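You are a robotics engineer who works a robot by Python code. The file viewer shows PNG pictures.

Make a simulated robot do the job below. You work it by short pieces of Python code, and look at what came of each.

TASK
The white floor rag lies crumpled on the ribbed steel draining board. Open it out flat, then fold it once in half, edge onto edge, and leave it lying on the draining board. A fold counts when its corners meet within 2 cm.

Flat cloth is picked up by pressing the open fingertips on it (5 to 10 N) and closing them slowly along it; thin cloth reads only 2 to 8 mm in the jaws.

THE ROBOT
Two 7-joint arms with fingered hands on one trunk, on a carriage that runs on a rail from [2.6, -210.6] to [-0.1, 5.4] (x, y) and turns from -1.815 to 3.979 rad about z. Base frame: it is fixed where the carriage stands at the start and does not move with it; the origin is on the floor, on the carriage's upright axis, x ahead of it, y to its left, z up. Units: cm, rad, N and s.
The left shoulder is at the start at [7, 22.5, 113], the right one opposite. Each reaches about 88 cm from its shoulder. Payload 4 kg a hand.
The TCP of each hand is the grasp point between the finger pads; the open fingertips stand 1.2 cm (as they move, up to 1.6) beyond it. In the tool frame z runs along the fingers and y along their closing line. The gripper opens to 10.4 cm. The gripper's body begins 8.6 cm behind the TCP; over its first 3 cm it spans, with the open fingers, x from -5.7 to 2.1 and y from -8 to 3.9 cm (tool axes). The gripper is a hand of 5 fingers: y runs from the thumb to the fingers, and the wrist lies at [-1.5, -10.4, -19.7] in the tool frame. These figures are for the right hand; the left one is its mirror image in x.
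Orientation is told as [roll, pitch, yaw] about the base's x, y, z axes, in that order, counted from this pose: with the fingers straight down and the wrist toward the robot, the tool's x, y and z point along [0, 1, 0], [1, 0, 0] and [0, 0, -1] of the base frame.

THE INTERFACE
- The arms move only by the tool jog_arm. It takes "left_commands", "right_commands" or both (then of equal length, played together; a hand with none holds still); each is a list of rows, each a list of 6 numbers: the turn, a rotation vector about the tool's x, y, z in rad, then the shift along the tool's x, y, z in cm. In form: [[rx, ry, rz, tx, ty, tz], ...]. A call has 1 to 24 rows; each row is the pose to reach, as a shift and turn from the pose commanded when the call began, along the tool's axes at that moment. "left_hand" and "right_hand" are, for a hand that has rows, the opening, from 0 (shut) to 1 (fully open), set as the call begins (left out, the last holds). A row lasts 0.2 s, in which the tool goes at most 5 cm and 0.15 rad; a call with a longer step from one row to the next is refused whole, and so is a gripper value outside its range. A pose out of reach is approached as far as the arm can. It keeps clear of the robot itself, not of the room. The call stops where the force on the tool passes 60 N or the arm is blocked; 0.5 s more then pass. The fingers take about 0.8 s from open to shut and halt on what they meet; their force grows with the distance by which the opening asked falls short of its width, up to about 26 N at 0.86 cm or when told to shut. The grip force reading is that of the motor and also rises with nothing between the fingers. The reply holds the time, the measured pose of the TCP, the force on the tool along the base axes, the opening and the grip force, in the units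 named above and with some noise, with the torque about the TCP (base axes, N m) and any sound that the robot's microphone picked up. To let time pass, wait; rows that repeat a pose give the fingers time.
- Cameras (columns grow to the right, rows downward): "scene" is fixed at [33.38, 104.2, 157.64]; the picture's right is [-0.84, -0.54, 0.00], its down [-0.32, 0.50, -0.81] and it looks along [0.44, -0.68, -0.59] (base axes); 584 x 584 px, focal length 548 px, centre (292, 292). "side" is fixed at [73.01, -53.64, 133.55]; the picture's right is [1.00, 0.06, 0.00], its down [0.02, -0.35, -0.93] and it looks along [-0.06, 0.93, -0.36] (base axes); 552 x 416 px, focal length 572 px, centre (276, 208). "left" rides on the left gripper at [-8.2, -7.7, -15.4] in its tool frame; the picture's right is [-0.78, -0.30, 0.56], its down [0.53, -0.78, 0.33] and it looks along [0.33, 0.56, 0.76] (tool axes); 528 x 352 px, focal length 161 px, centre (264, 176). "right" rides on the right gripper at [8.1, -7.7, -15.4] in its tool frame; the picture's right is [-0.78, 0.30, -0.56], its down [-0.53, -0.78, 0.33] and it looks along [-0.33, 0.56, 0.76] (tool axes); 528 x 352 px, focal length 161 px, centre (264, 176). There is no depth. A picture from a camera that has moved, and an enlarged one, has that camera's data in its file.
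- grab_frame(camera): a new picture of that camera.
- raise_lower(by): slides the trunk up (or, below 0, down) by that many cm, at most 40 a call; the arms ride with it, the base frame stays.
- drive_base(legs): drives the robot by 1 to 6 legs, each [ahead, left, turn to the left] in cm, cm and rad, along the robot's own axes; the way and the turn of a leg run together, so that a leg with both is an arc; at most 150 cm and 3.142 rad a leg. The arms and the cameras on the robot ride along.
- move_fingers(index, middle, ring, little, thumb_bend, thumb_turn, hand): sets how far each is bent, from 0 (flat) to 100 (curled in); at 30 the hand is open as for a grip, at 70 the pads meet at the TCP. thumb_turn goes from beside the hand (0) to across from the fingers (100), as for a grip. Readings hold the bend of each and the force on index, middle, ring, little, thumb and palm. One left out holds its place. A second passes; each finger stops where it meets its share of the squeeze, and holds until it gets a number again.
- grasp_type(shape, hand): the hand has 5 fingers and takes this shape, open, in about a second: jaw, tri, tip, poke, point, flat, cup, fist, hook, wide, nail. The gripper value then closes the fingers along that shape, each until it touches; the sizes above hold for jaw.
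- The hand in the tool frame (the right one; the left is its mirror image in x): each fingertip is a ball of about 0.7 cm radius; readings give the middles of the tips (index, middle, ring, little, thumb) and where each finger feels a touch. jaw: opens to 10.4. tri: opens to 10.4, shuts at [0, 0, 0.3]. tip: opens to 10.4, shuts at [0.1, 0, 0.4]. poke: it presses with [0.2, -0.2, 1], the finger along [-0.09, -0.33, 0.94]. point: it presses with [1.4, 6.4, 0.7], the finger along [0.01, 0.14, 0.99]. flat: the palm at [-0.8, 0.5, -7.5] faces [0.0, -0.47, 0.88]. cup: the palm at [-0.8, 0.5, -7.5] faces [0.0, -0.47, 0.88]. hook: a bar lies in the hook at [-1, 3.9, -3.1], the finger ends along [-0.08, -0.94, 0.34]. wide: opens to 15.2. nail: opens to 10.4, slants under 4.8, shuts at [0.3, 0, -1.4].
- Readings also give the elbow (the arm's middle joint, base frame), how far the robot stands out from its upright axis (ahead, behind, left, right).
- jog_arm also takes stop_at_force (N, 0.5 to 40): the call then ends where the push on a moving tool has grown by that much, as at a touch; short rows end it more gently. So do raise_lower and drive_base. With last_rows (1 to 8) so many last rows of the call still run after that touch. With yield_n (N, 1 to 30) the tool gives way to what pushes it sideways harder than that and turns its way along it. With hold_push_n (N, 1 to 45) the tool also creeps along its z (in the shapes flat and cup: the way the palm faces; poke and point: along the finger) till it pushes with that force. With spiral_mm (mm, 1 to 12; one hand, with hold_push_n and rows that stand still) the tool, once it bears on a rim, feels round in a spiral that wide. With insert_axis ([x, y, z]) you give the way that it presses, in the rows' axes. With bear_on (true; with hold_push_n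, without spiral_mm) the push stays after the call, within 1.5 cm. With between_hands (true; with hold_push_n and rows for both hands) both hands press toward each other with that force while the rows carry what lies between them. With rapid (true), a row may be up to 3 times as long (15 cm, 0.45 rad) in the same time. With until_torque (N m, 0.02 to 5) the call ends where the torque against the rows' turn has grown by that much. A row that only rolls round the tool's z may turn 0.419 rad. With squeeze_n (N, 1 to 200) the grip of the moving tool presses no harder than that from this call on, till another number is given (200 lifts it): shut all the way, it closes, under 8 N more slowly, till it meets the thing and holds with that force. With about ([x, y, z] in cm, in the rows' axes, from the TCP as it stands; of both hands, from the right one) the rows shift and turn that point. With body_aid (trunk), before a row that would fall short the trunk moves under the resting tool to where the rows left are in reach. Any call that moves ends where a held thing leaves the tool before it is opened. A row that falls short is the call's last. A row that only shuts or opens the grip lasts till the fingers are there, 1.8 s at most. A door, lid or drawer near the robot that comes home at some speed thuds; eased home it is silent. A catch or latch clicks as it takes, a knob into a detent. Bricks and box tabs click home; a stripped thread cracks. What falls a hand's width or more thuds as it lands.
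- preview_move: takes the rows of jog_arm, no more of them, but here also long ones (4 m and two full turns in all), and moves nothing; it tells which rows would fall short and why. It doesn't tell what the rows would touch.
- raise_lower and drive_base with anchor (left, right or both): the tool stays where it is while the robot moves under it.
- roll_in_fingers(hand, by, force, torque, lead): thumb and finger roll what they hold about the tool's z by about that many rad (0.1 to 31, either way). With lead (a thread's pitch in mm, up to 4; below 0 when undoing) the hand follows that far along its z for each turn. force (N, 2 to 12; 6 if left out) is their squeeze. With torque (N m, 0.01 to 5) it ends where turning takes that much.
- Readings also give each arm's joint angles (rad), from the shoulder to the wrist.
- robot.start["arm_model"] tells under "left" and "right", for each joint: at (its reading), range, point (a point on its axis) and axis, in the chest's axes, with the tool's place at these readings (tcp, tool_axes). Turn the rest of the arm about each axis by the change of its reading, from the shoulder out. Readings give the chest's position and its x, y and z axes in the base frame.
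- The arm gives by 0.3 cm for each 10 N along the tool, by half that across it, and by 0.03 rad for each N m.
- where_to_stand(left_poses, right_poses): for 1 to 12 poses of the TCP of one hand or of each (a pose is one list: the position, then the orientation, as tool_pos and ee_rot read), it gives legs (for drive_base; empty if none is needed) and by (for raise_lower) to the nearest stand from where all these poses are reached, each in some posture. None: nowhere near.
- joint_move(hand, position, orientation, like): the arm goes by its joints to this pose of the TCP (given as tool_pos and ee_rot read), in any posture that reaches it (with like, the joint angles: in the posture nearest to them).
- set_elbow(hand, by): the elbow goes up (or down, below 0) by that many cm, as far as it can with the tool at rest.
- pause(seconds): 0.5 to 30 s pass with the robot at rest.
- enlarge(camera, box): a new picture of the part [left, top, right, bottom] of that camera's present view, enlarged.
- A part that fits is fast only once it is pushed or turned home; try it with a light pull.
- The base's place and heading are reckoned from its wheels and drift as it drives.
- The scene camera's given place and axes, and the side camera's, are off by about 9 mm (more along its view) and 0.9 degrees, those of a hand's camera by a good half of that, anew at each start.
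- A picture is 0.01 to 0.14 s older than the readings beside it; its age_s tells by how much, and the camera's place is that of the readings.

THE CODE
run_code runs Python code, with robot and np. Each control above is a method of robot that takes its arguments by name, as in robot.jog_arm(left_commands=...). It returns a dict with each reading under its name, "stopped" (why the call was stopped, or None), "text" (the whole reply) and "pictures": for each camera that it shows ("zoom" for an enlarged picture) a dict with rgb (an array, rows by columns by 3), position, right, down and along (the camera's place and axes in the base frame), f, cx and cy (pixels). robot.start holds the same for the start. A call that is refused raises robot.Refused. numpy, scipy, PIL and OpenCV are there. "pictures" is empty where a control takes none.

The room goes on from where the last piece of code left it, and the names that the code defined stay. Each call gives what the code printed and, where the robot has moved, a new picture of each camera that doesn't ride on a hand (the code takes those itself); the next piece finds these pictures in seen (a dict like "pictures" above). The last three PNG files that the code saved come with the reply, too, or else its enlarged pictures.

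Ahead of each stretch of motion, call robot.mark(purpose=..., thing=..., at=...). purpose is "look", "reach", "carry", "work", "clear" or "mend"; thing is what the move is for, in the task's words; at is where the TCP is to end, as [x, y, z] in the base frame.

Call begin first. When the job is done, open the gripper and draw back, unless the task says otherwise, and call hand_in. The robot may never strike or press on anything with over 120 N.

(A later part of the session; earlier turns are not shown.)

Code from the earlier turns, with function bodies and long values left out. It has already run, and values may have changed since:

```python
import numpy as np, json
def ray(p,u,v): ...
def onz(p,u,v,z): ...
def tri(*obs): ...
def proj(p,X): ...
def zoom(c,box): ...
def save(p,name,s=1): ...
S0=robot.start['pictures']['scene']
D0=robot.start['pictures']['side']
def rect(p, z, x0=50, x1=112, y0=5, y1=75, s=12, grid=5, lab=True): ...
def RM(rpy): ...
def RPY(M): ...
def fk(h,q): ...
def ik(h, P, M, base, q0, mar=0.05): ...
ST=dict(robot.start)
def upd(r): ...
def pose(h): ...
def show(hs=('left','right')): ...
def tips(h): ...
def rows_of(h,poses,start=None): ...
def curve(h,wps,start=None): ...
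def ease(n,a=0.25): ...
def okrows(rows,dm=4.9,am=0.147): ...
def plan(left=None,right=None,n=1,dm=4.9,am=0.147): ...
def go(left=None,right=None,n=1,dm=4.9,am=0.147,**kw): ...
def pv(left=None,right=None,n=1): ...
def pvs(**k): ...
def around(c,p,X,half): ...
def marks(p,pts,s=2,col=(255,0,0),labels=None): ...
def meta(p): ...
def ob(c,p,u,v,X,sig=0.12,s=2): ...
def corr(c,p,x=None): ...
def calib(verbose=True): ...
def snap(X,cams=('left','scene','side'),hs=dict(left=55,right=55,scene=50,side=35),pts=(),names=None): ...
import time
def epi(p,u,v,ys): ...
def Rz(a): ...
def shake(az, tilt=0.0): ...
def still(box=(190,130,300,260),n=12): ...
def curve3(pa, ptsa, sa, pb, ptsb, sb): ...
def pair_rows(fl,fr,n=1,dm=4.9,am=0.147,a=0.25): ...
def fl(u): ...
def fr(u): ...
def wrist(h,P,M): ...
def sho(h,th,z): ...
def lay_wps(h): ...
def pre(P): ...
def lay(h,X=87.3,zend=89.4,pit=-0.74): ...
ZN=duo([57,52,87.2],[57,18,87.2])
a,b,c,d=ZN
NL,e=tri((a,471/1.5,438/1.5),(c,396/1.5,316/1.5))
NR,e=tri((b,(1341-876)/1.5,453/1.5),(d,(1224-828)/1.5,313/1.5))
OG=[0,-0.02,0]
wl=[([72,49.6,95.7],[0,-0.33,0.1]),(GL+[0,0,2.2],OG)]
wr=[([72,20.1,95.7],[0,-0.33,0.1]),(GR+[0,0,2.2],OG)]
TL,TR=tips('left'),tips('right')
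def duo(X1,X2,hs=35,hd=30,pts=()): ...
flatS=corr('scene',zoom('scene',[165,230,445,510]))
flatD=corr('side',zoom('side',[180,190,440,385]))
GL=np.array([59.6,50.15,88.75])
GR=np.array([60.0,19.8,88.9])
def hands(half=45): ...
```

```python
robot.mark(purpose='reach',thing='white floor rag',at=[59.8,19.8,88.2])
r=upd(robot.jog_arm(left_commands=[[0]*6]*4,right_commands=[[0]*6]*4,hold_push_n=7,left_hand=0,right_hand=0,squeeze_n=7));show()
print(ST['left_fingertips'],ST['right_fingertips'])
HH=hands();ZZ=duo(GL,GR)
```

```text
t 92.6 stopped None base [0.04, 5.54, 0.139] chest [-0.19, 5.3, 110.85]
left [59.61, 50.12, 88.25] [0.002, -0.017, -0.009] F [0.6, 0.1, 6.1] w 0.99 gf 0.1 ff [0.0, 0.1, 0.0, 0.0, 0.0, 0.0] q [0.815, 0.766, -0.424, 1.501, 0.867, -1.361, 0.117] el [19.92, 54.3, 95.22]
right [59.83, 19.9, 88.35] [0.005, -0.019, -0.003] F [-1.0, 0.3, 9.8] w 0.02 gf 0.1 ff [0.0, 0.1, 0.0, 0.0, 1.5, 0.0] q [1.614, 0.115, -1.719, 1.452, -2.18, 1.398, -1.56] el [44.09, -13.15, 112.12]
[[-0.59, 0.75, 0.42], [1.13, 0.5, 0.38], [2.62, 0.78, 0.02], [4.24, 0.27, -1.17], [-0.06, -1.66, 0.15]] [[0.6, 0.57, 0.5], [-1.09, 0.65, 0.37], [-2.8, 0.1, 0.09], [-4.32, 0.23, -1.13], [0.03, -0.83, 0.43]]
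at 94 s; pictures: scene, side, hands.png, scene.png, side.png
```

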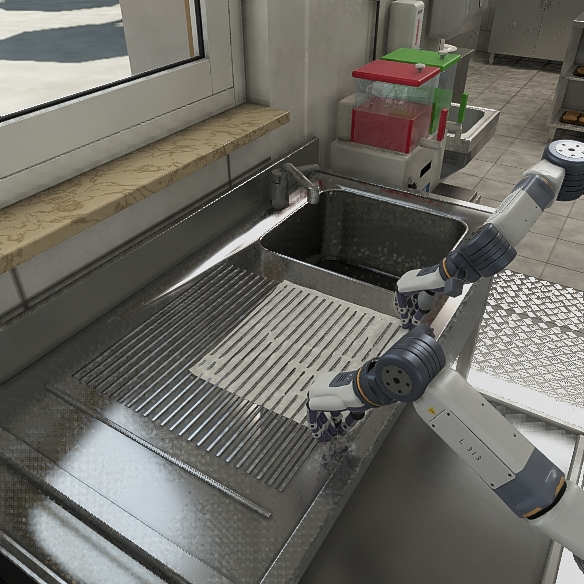

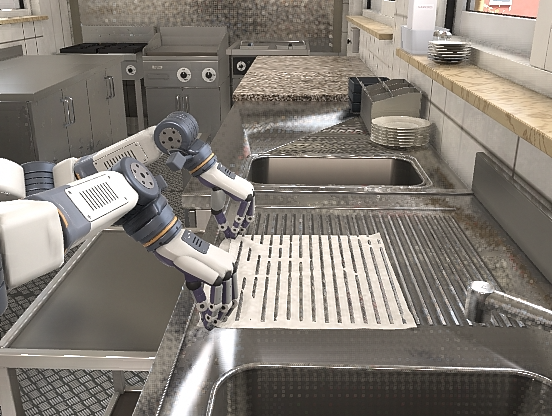

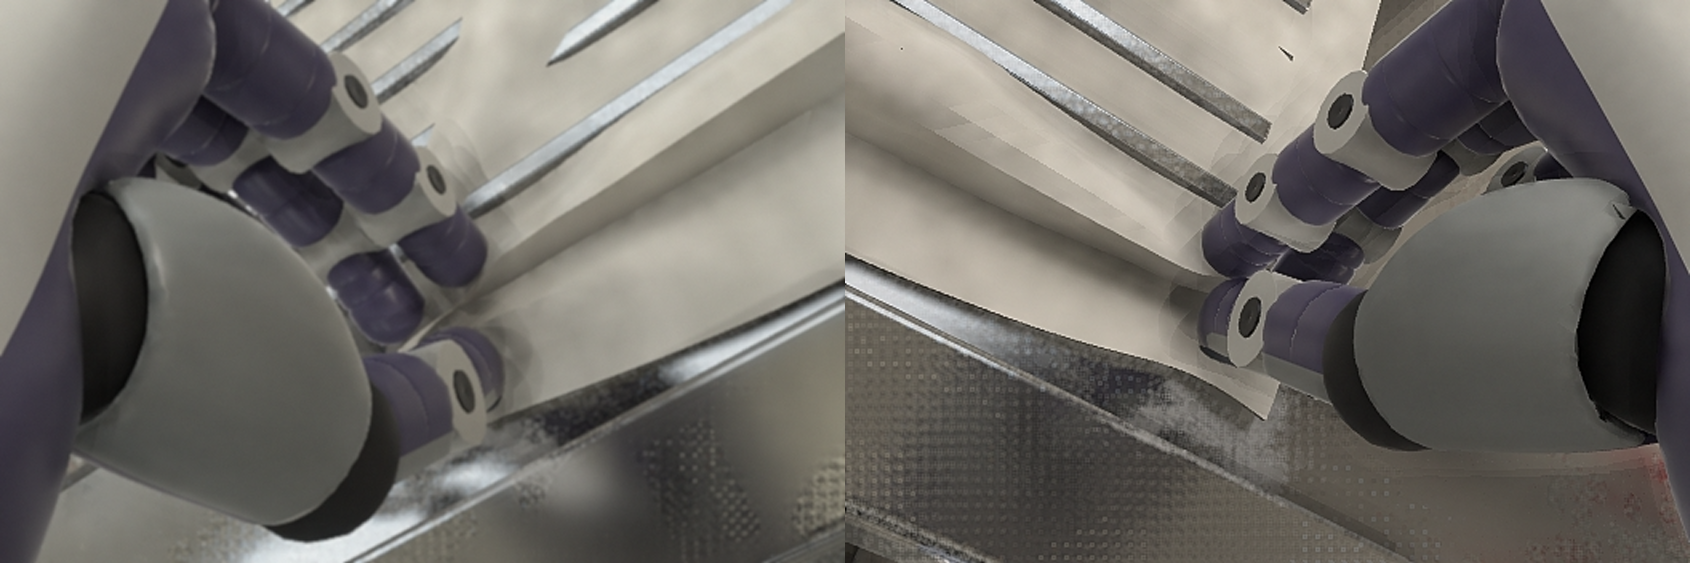

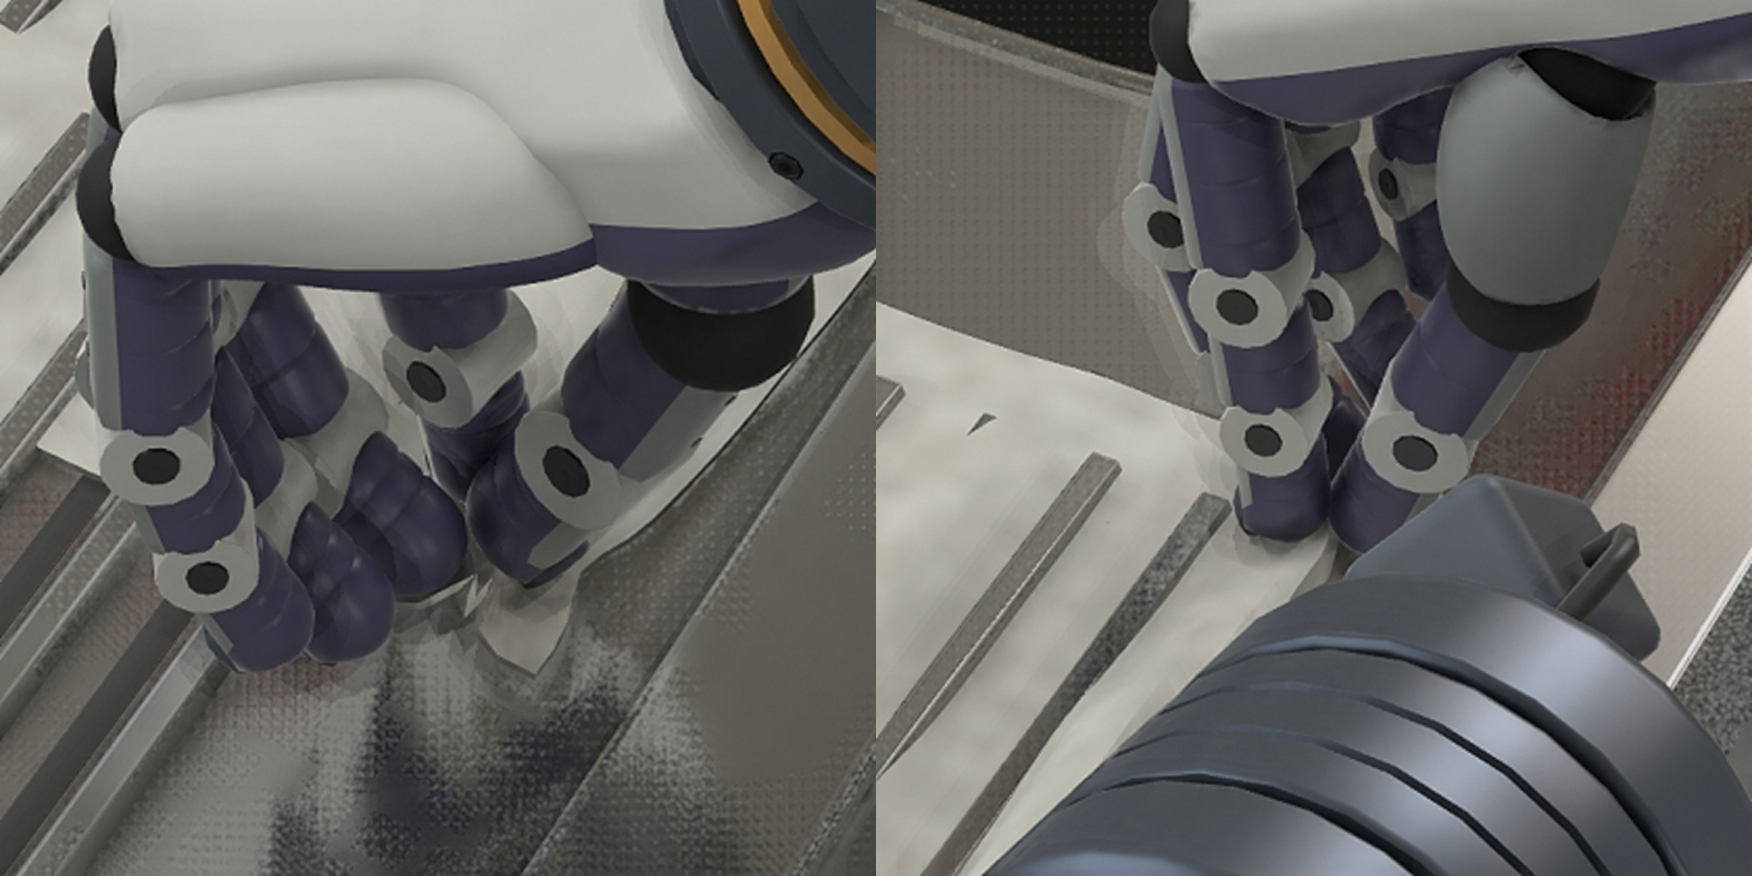

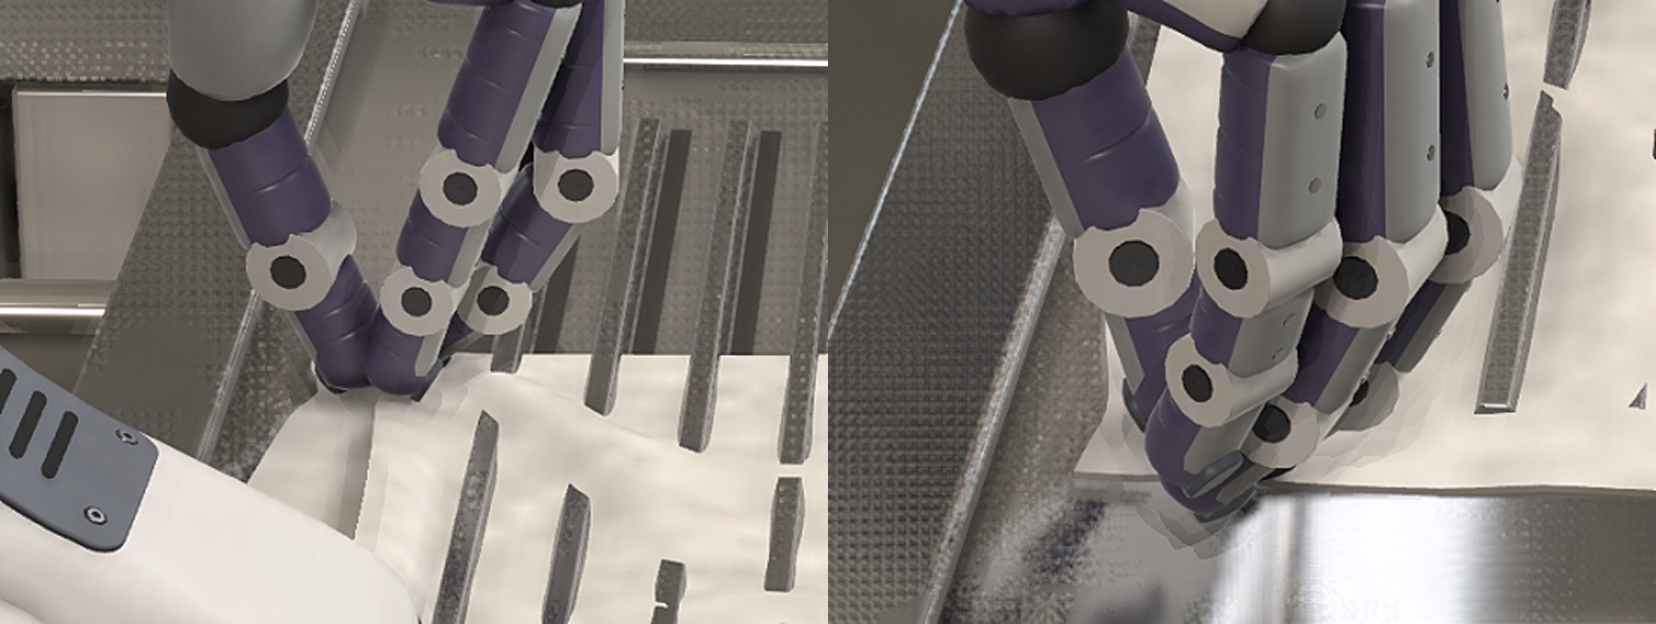

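```python
robot.mark(purpose='work',thing='white floor rag',at=[60.4,19.8,92])
PL,ML=pose('left');PR,MR=pose('right')
off=[[0,0,0],[0,0,0],[0,0,0.3],[0.05,0,0.9],[0.15,0,1.7],[0.35,0,2.7],[0.6,0,3.7]]
r=upd(robot.jog_arm(left_commands=rows_of('left',[(PL+o,ML) for o in off]),right_commands=rows_of('right',[(PR+o,MR) for o in off]),left_hand=0,right_hand=0,squeeze_n=200));show()
HH=hands();ZZ=duo(GL+[0,0,2],GR+[0,0,2])
```

```text
t 95.5 stopped None base [0.04, 5.54, 0.139] chest [0.03, 5.42, 110.78]
left [60.31, 50.21, 91.36] [0.001, -0.014, -0.009] F [-0.2, -0.6, -0.7] w 0.0 gf 25.9 ff [0.1, 0.0, 0.0, 0.0, 0.0, 0.0] q [0.895, 0.756, -0.429, 1.48, 0.878, -1.428, 0.113] el [21.55, 53.81, 96.38]
right [60.47, 19.67, 91.6] [0.003, -0.019, -0.002] F [-0.6, -0.2, -0.4] w 0.02 gf 25.8 ff [0.0, 0.0, 0.1, 0.1, 0.1, 0.0] q [1.665, 0.117, -1.686, 1.436, -2.129, 1.426, -1.606] el [43.99, -13.15, 113.8]
at 96 s; pictures: scene, side, hands.png, scene.png, side.png
```

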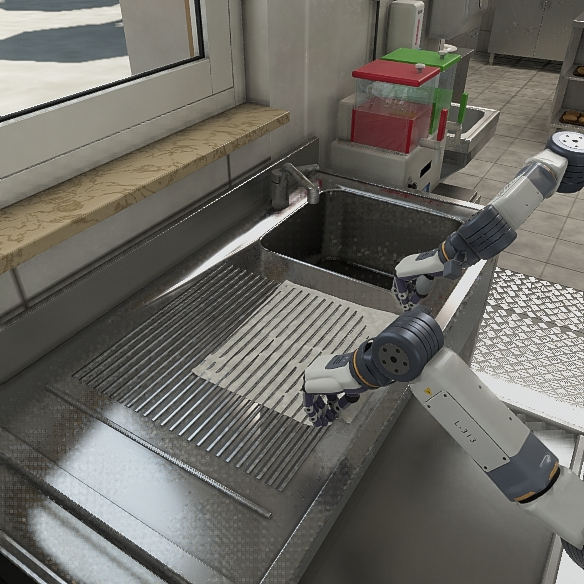

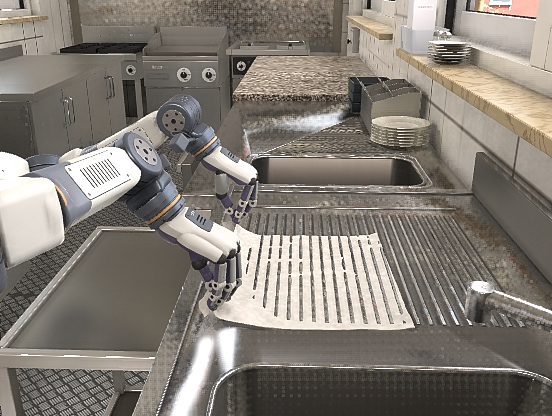

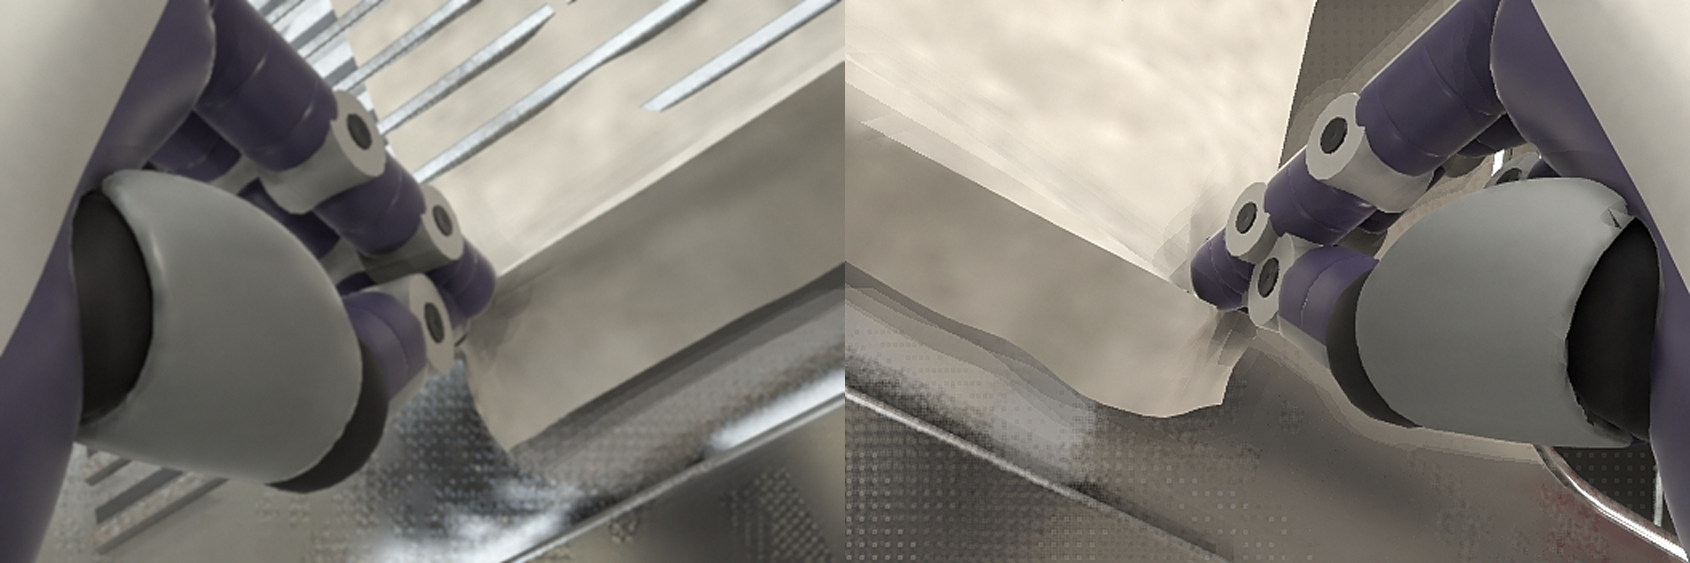

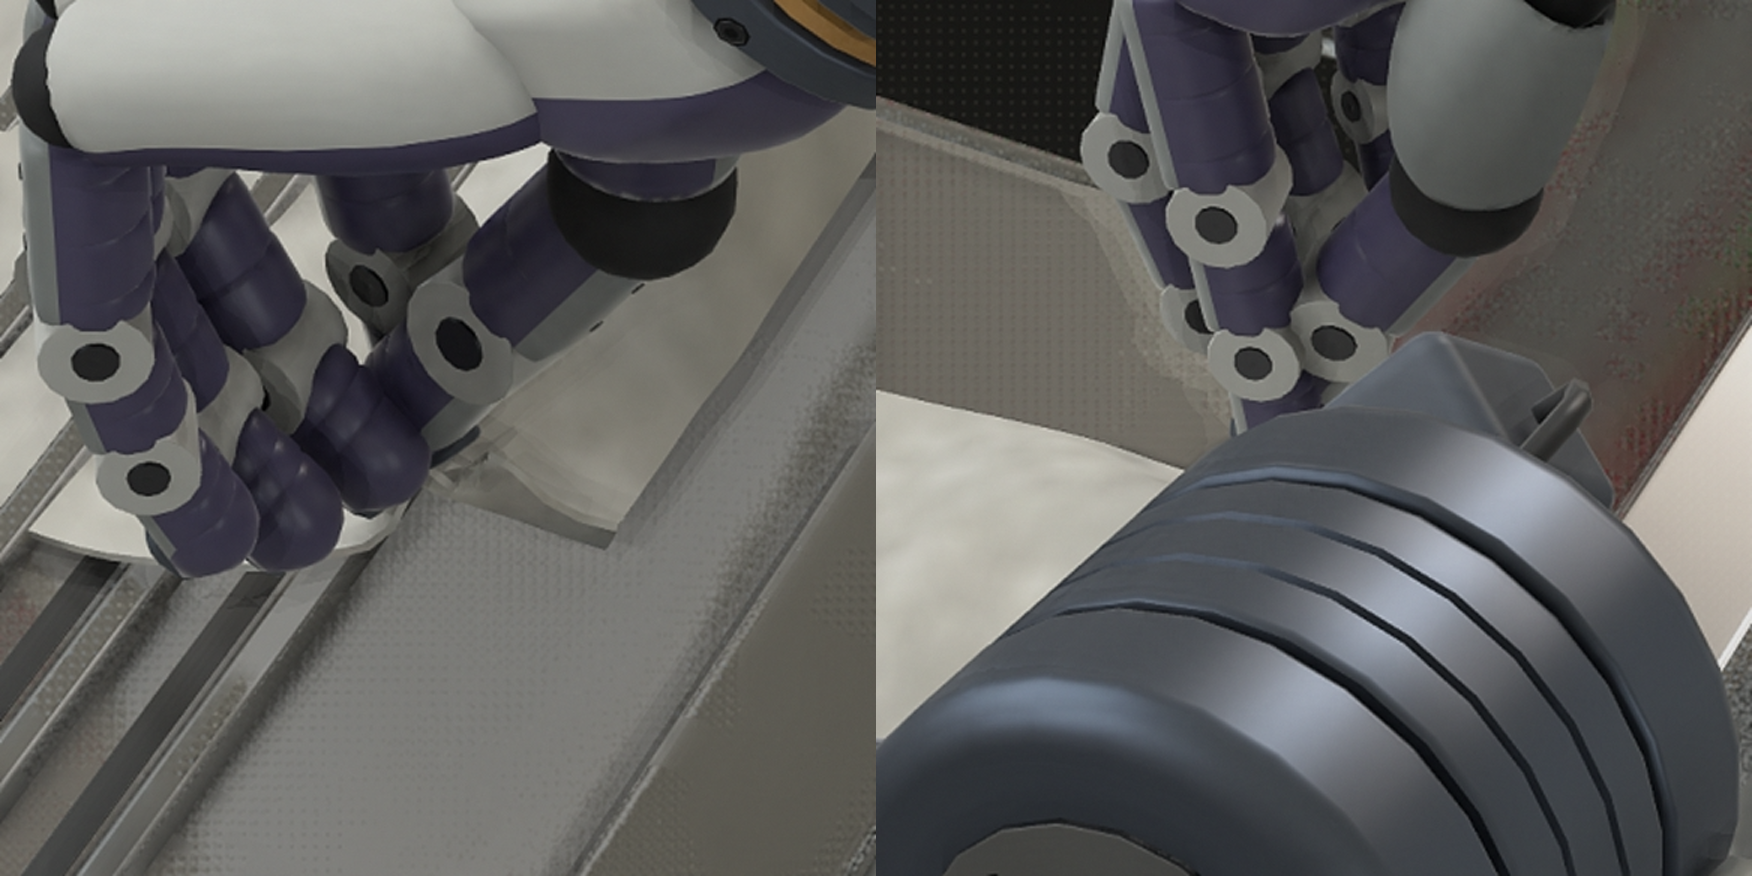

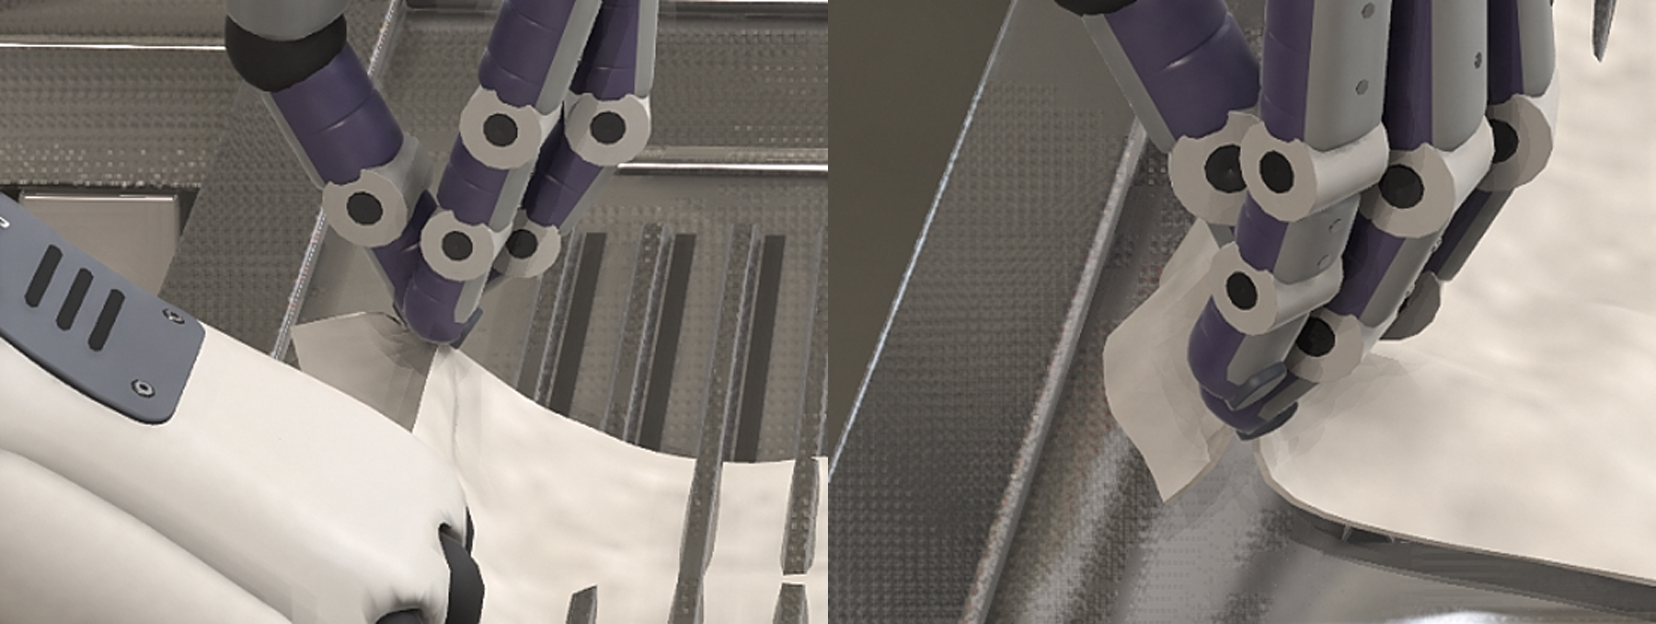

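```python
def fold(y,yw): return [([63,y,97.3],[0,-0.08,0.0]),([71,y,100.8],[0,-0.24,0.4*yw]),([79,y,97.6],[0,-0.4,0.8*yw]),([83.2,y,91.6],[0,-0.48,yw])]
wl=fold(50.1,0.12);wr=fold(19.8,0.18)
print(pvs(left=wl,right=wr,n=18))
robot.mark(purpose='work',thing='white floor rag',at=[83.2,19.8,91.6])
r=go(left=wl,right=wr,n=18);show()
time.sleep(0.5)
HH=hands(60);ZZ=duo([85,50.5,89],[85,19,89],hs=42,hd=36)
```

```text
(18, 'every row is in reach')
t 99.8 stopped None base [0.04, 5.54, 0.139] chest [0.02, 5.42, 110.78]
left [83.41, 50.23, 91.64] [-0.002, -0.484, 0.122] F [0.8, 0.1, 0.2] w 0.0 gf 26.1 ff [0.0, 0.0, 0.0, 0.1, 0.1, 0.0] q [1.243, 0.305, -0.469, 0.513, 0.665, -0.574, -0.129] el [33.43, 42.59, 101.61]
right [83.24, 19.94, 91.46] [-0.005, -0.478, 0.183] F [0.7, 0.2, -0.1] w 0.02 gf 25.7 ff [0.0, 0.1, 0.0, 0.0, 0.0, 0.1] q [1.534, -0.065, -1.796, 0.642, -2.473, 0.688, -1.88] el [42.81, -7.17, 108.99]
at 103 s; pictures: scene, side, hands.png, scene.png, side.png
```

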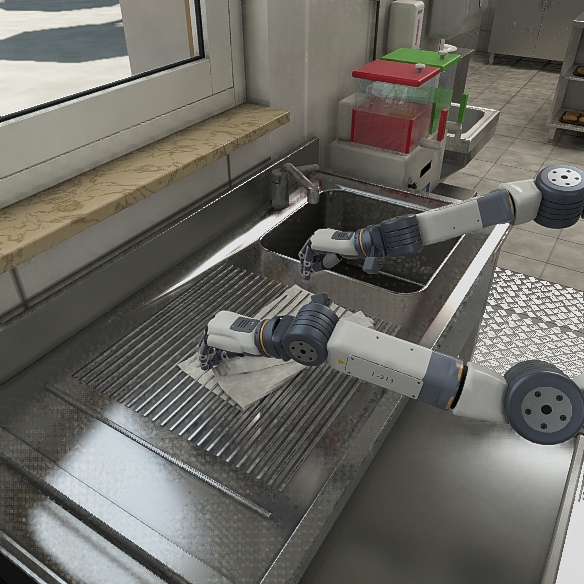

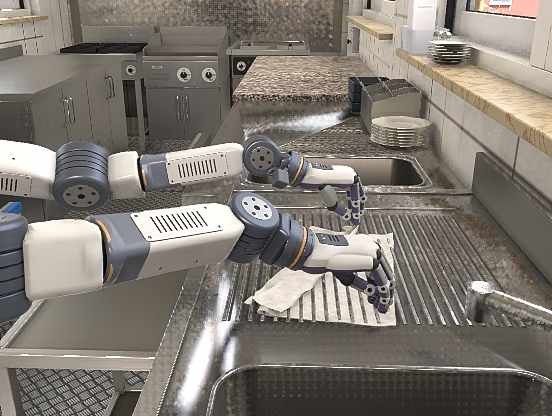

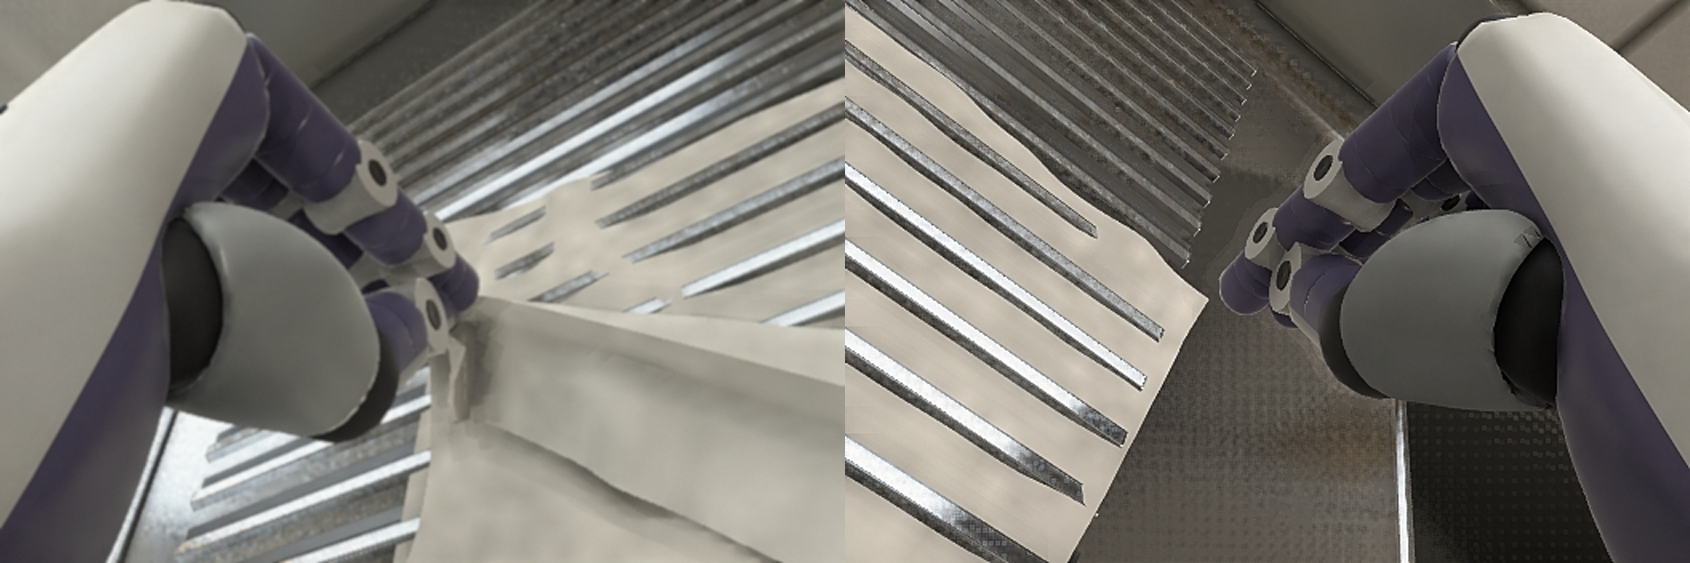

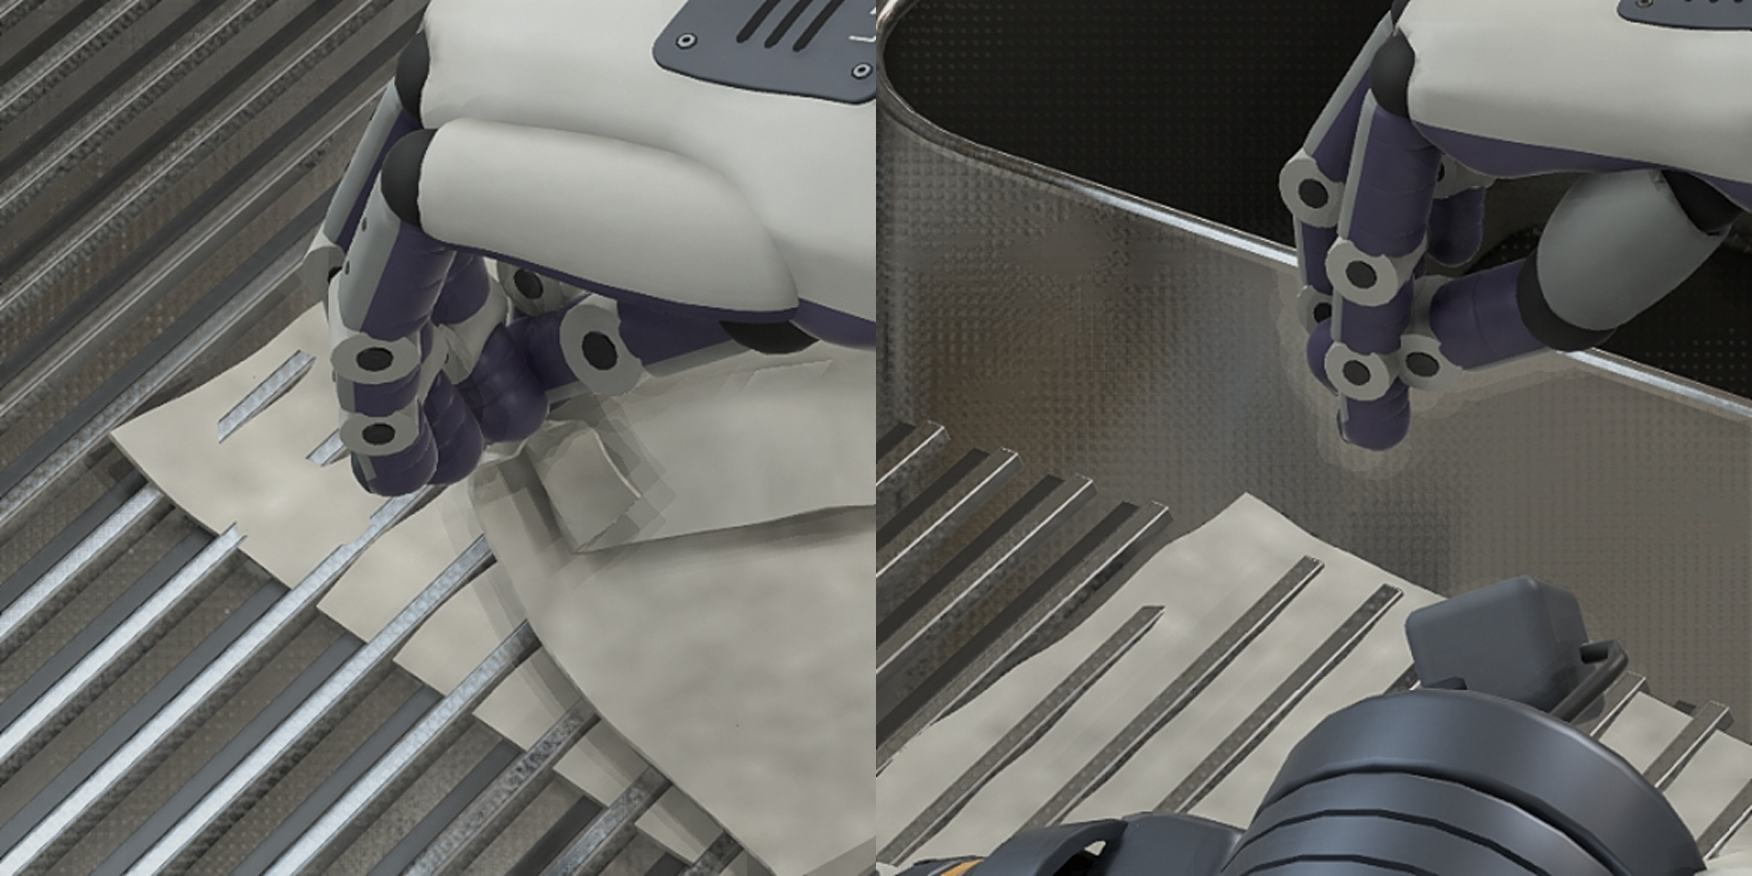

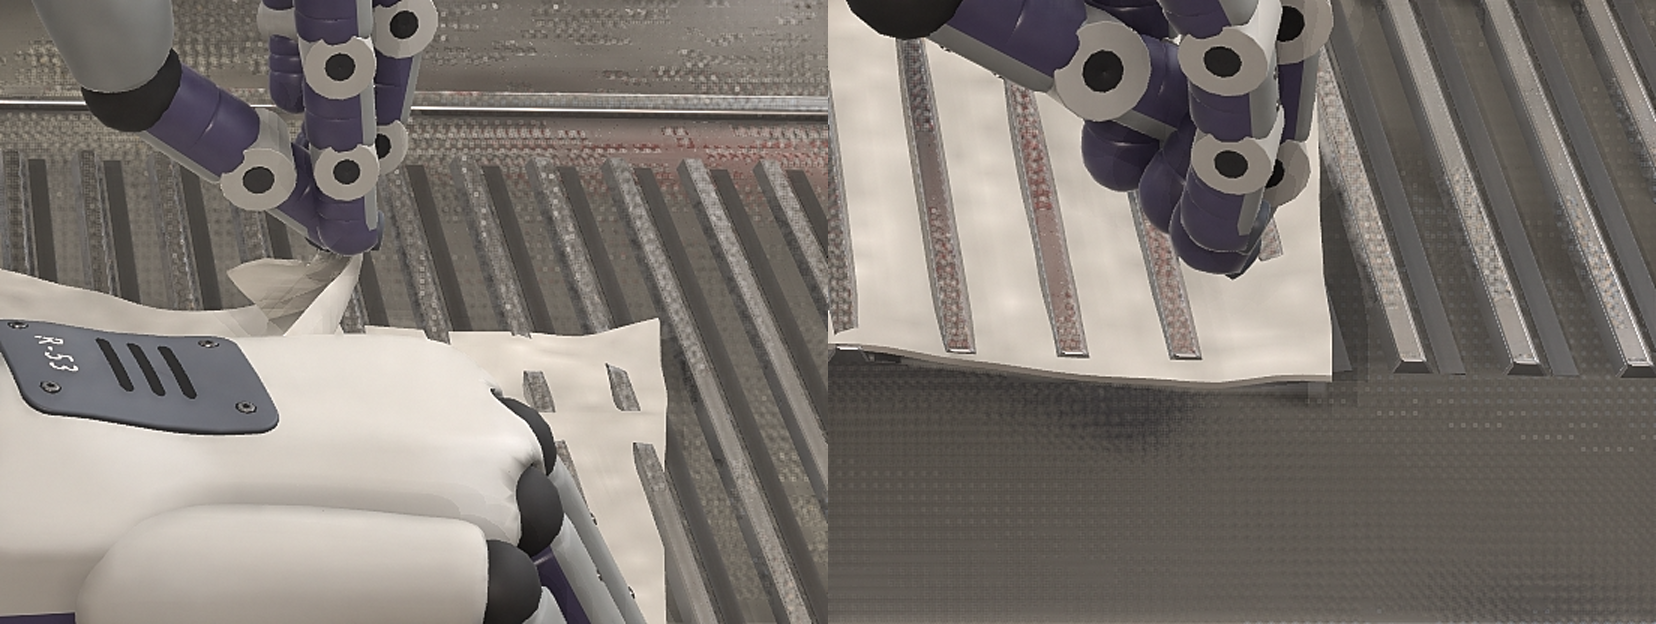

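```python
sA,sB,dA,dB=ZZ
print('FL',tri((sA,110/1.5,433/1.5),(dA,660/1.5,318/1.5)),'FR',tri((sB,(1246-876)/1.5,492/1.5),(dB,(1331-828)/1.5,378/1.5)))
a=corr('scene',zoom('scene',[160,230,420,450]));b=corr('side',zoom('side',[220,195,420,345]))
Rw=corr('right',robot.grab_frame(camera='right')['pictures']['right']);Lw=corr('left',robot.grab_frame(camera='left')['pictures']['left'])
save(a,'a.png',2);save(b,'b.png',2);save(np.vstack([Lw['rgb'],Rw['rgb']]),'c.png',1.8)
```

```text
FL (array([90.73, 52.73, 88.04]), [0.01, 0.01]) FR (array([86.57, 19.45, 87.58]), [0.02, 0.02])
at 106 s; pictures: a.png, b.png, c.png
```

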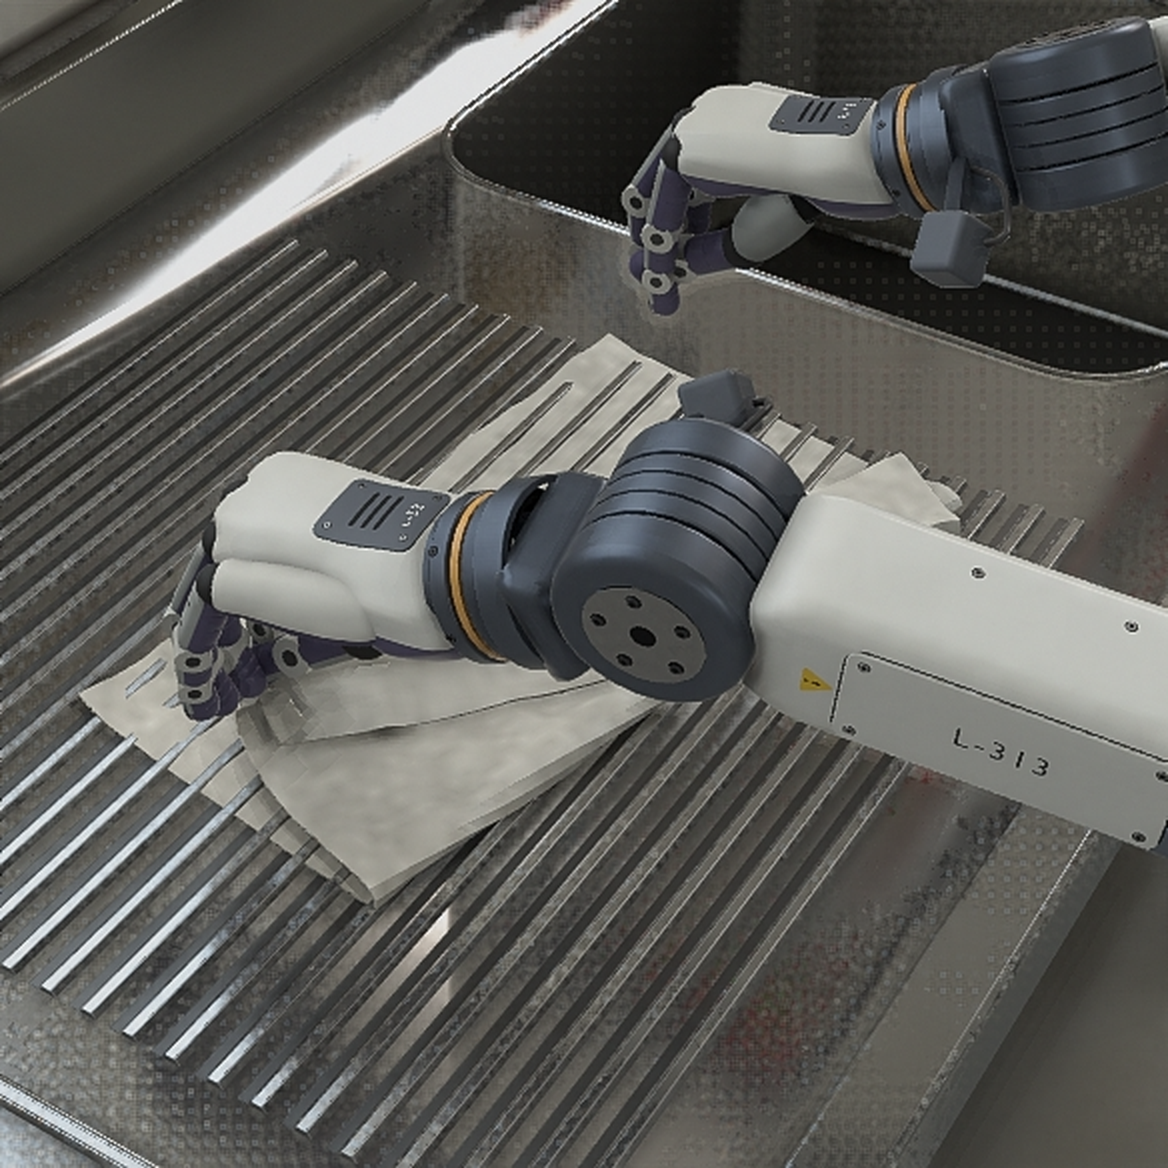

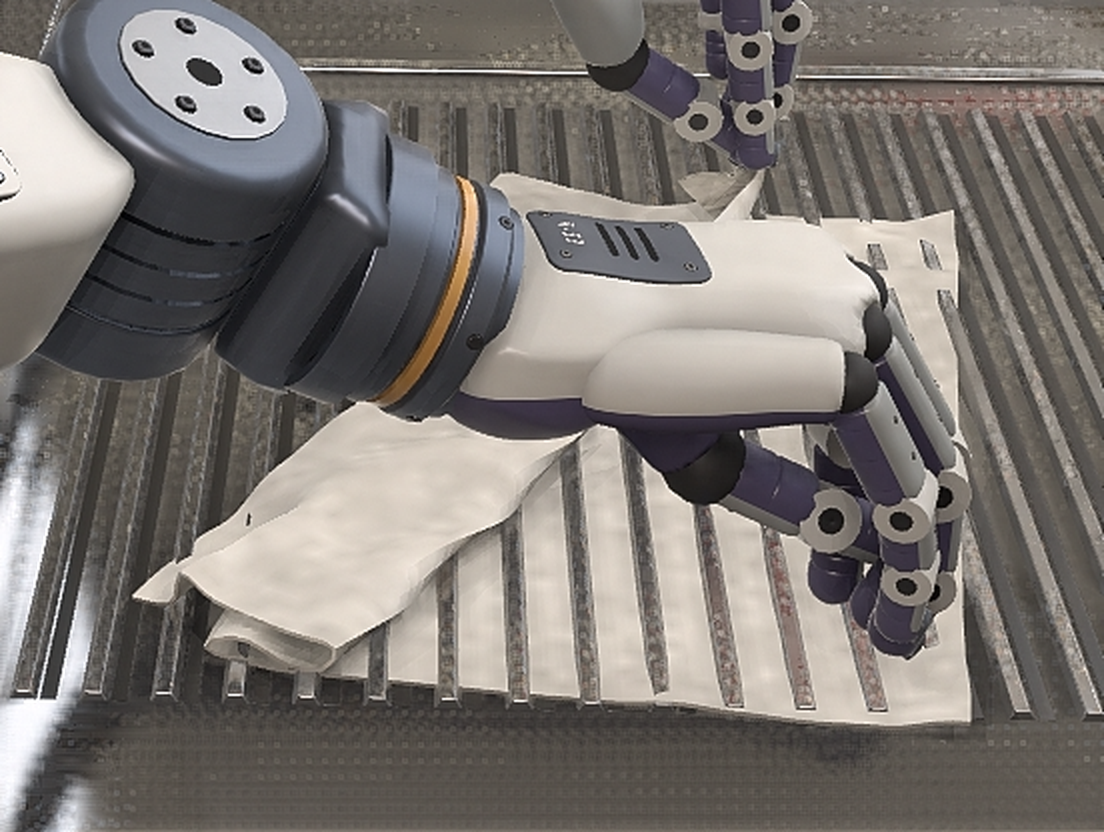

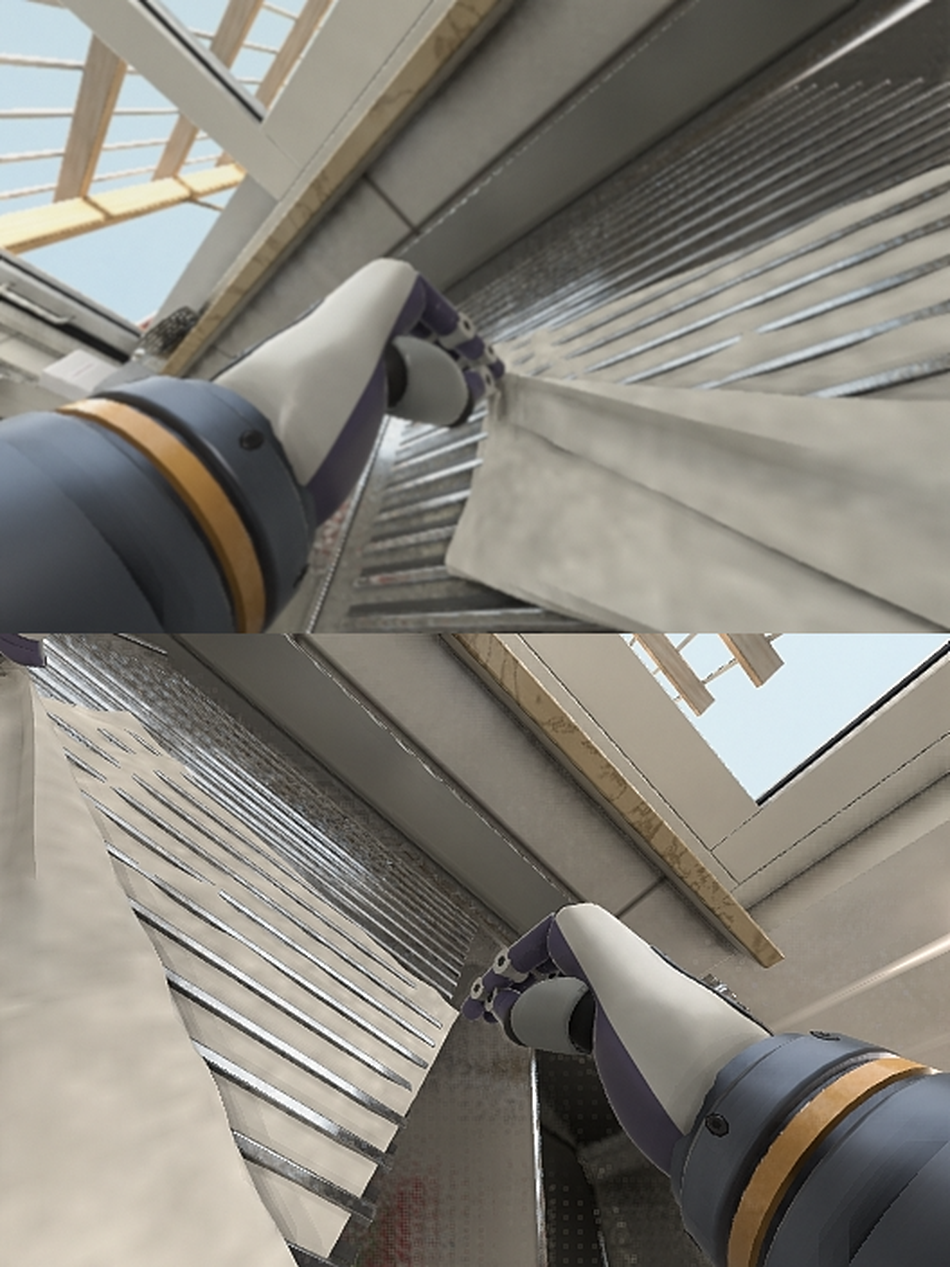

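```python
X=[65,24,88.5]
zd=corr('side',around('side',corr('side',D0),X,30));zs=corr('scene',around('scene',corr('scene',S0),X,30))
save(zd,'side.png',2);save(zs,'scene.png',2)
zr=corr('right',zoom('right',[0,200,228,352]));save(zr,'right.png',2)
print([onz(b,133/2,598/2,z) for z in (87.2,88,89)])
```

```text
[array([63.95, 25.32, 87.2 ]), array([64.11, 23.95, 88.  ]), array([64.3 , 22.24, 89.  ])]
at 109 s; pictures: side.png, scene.png, right.png
```

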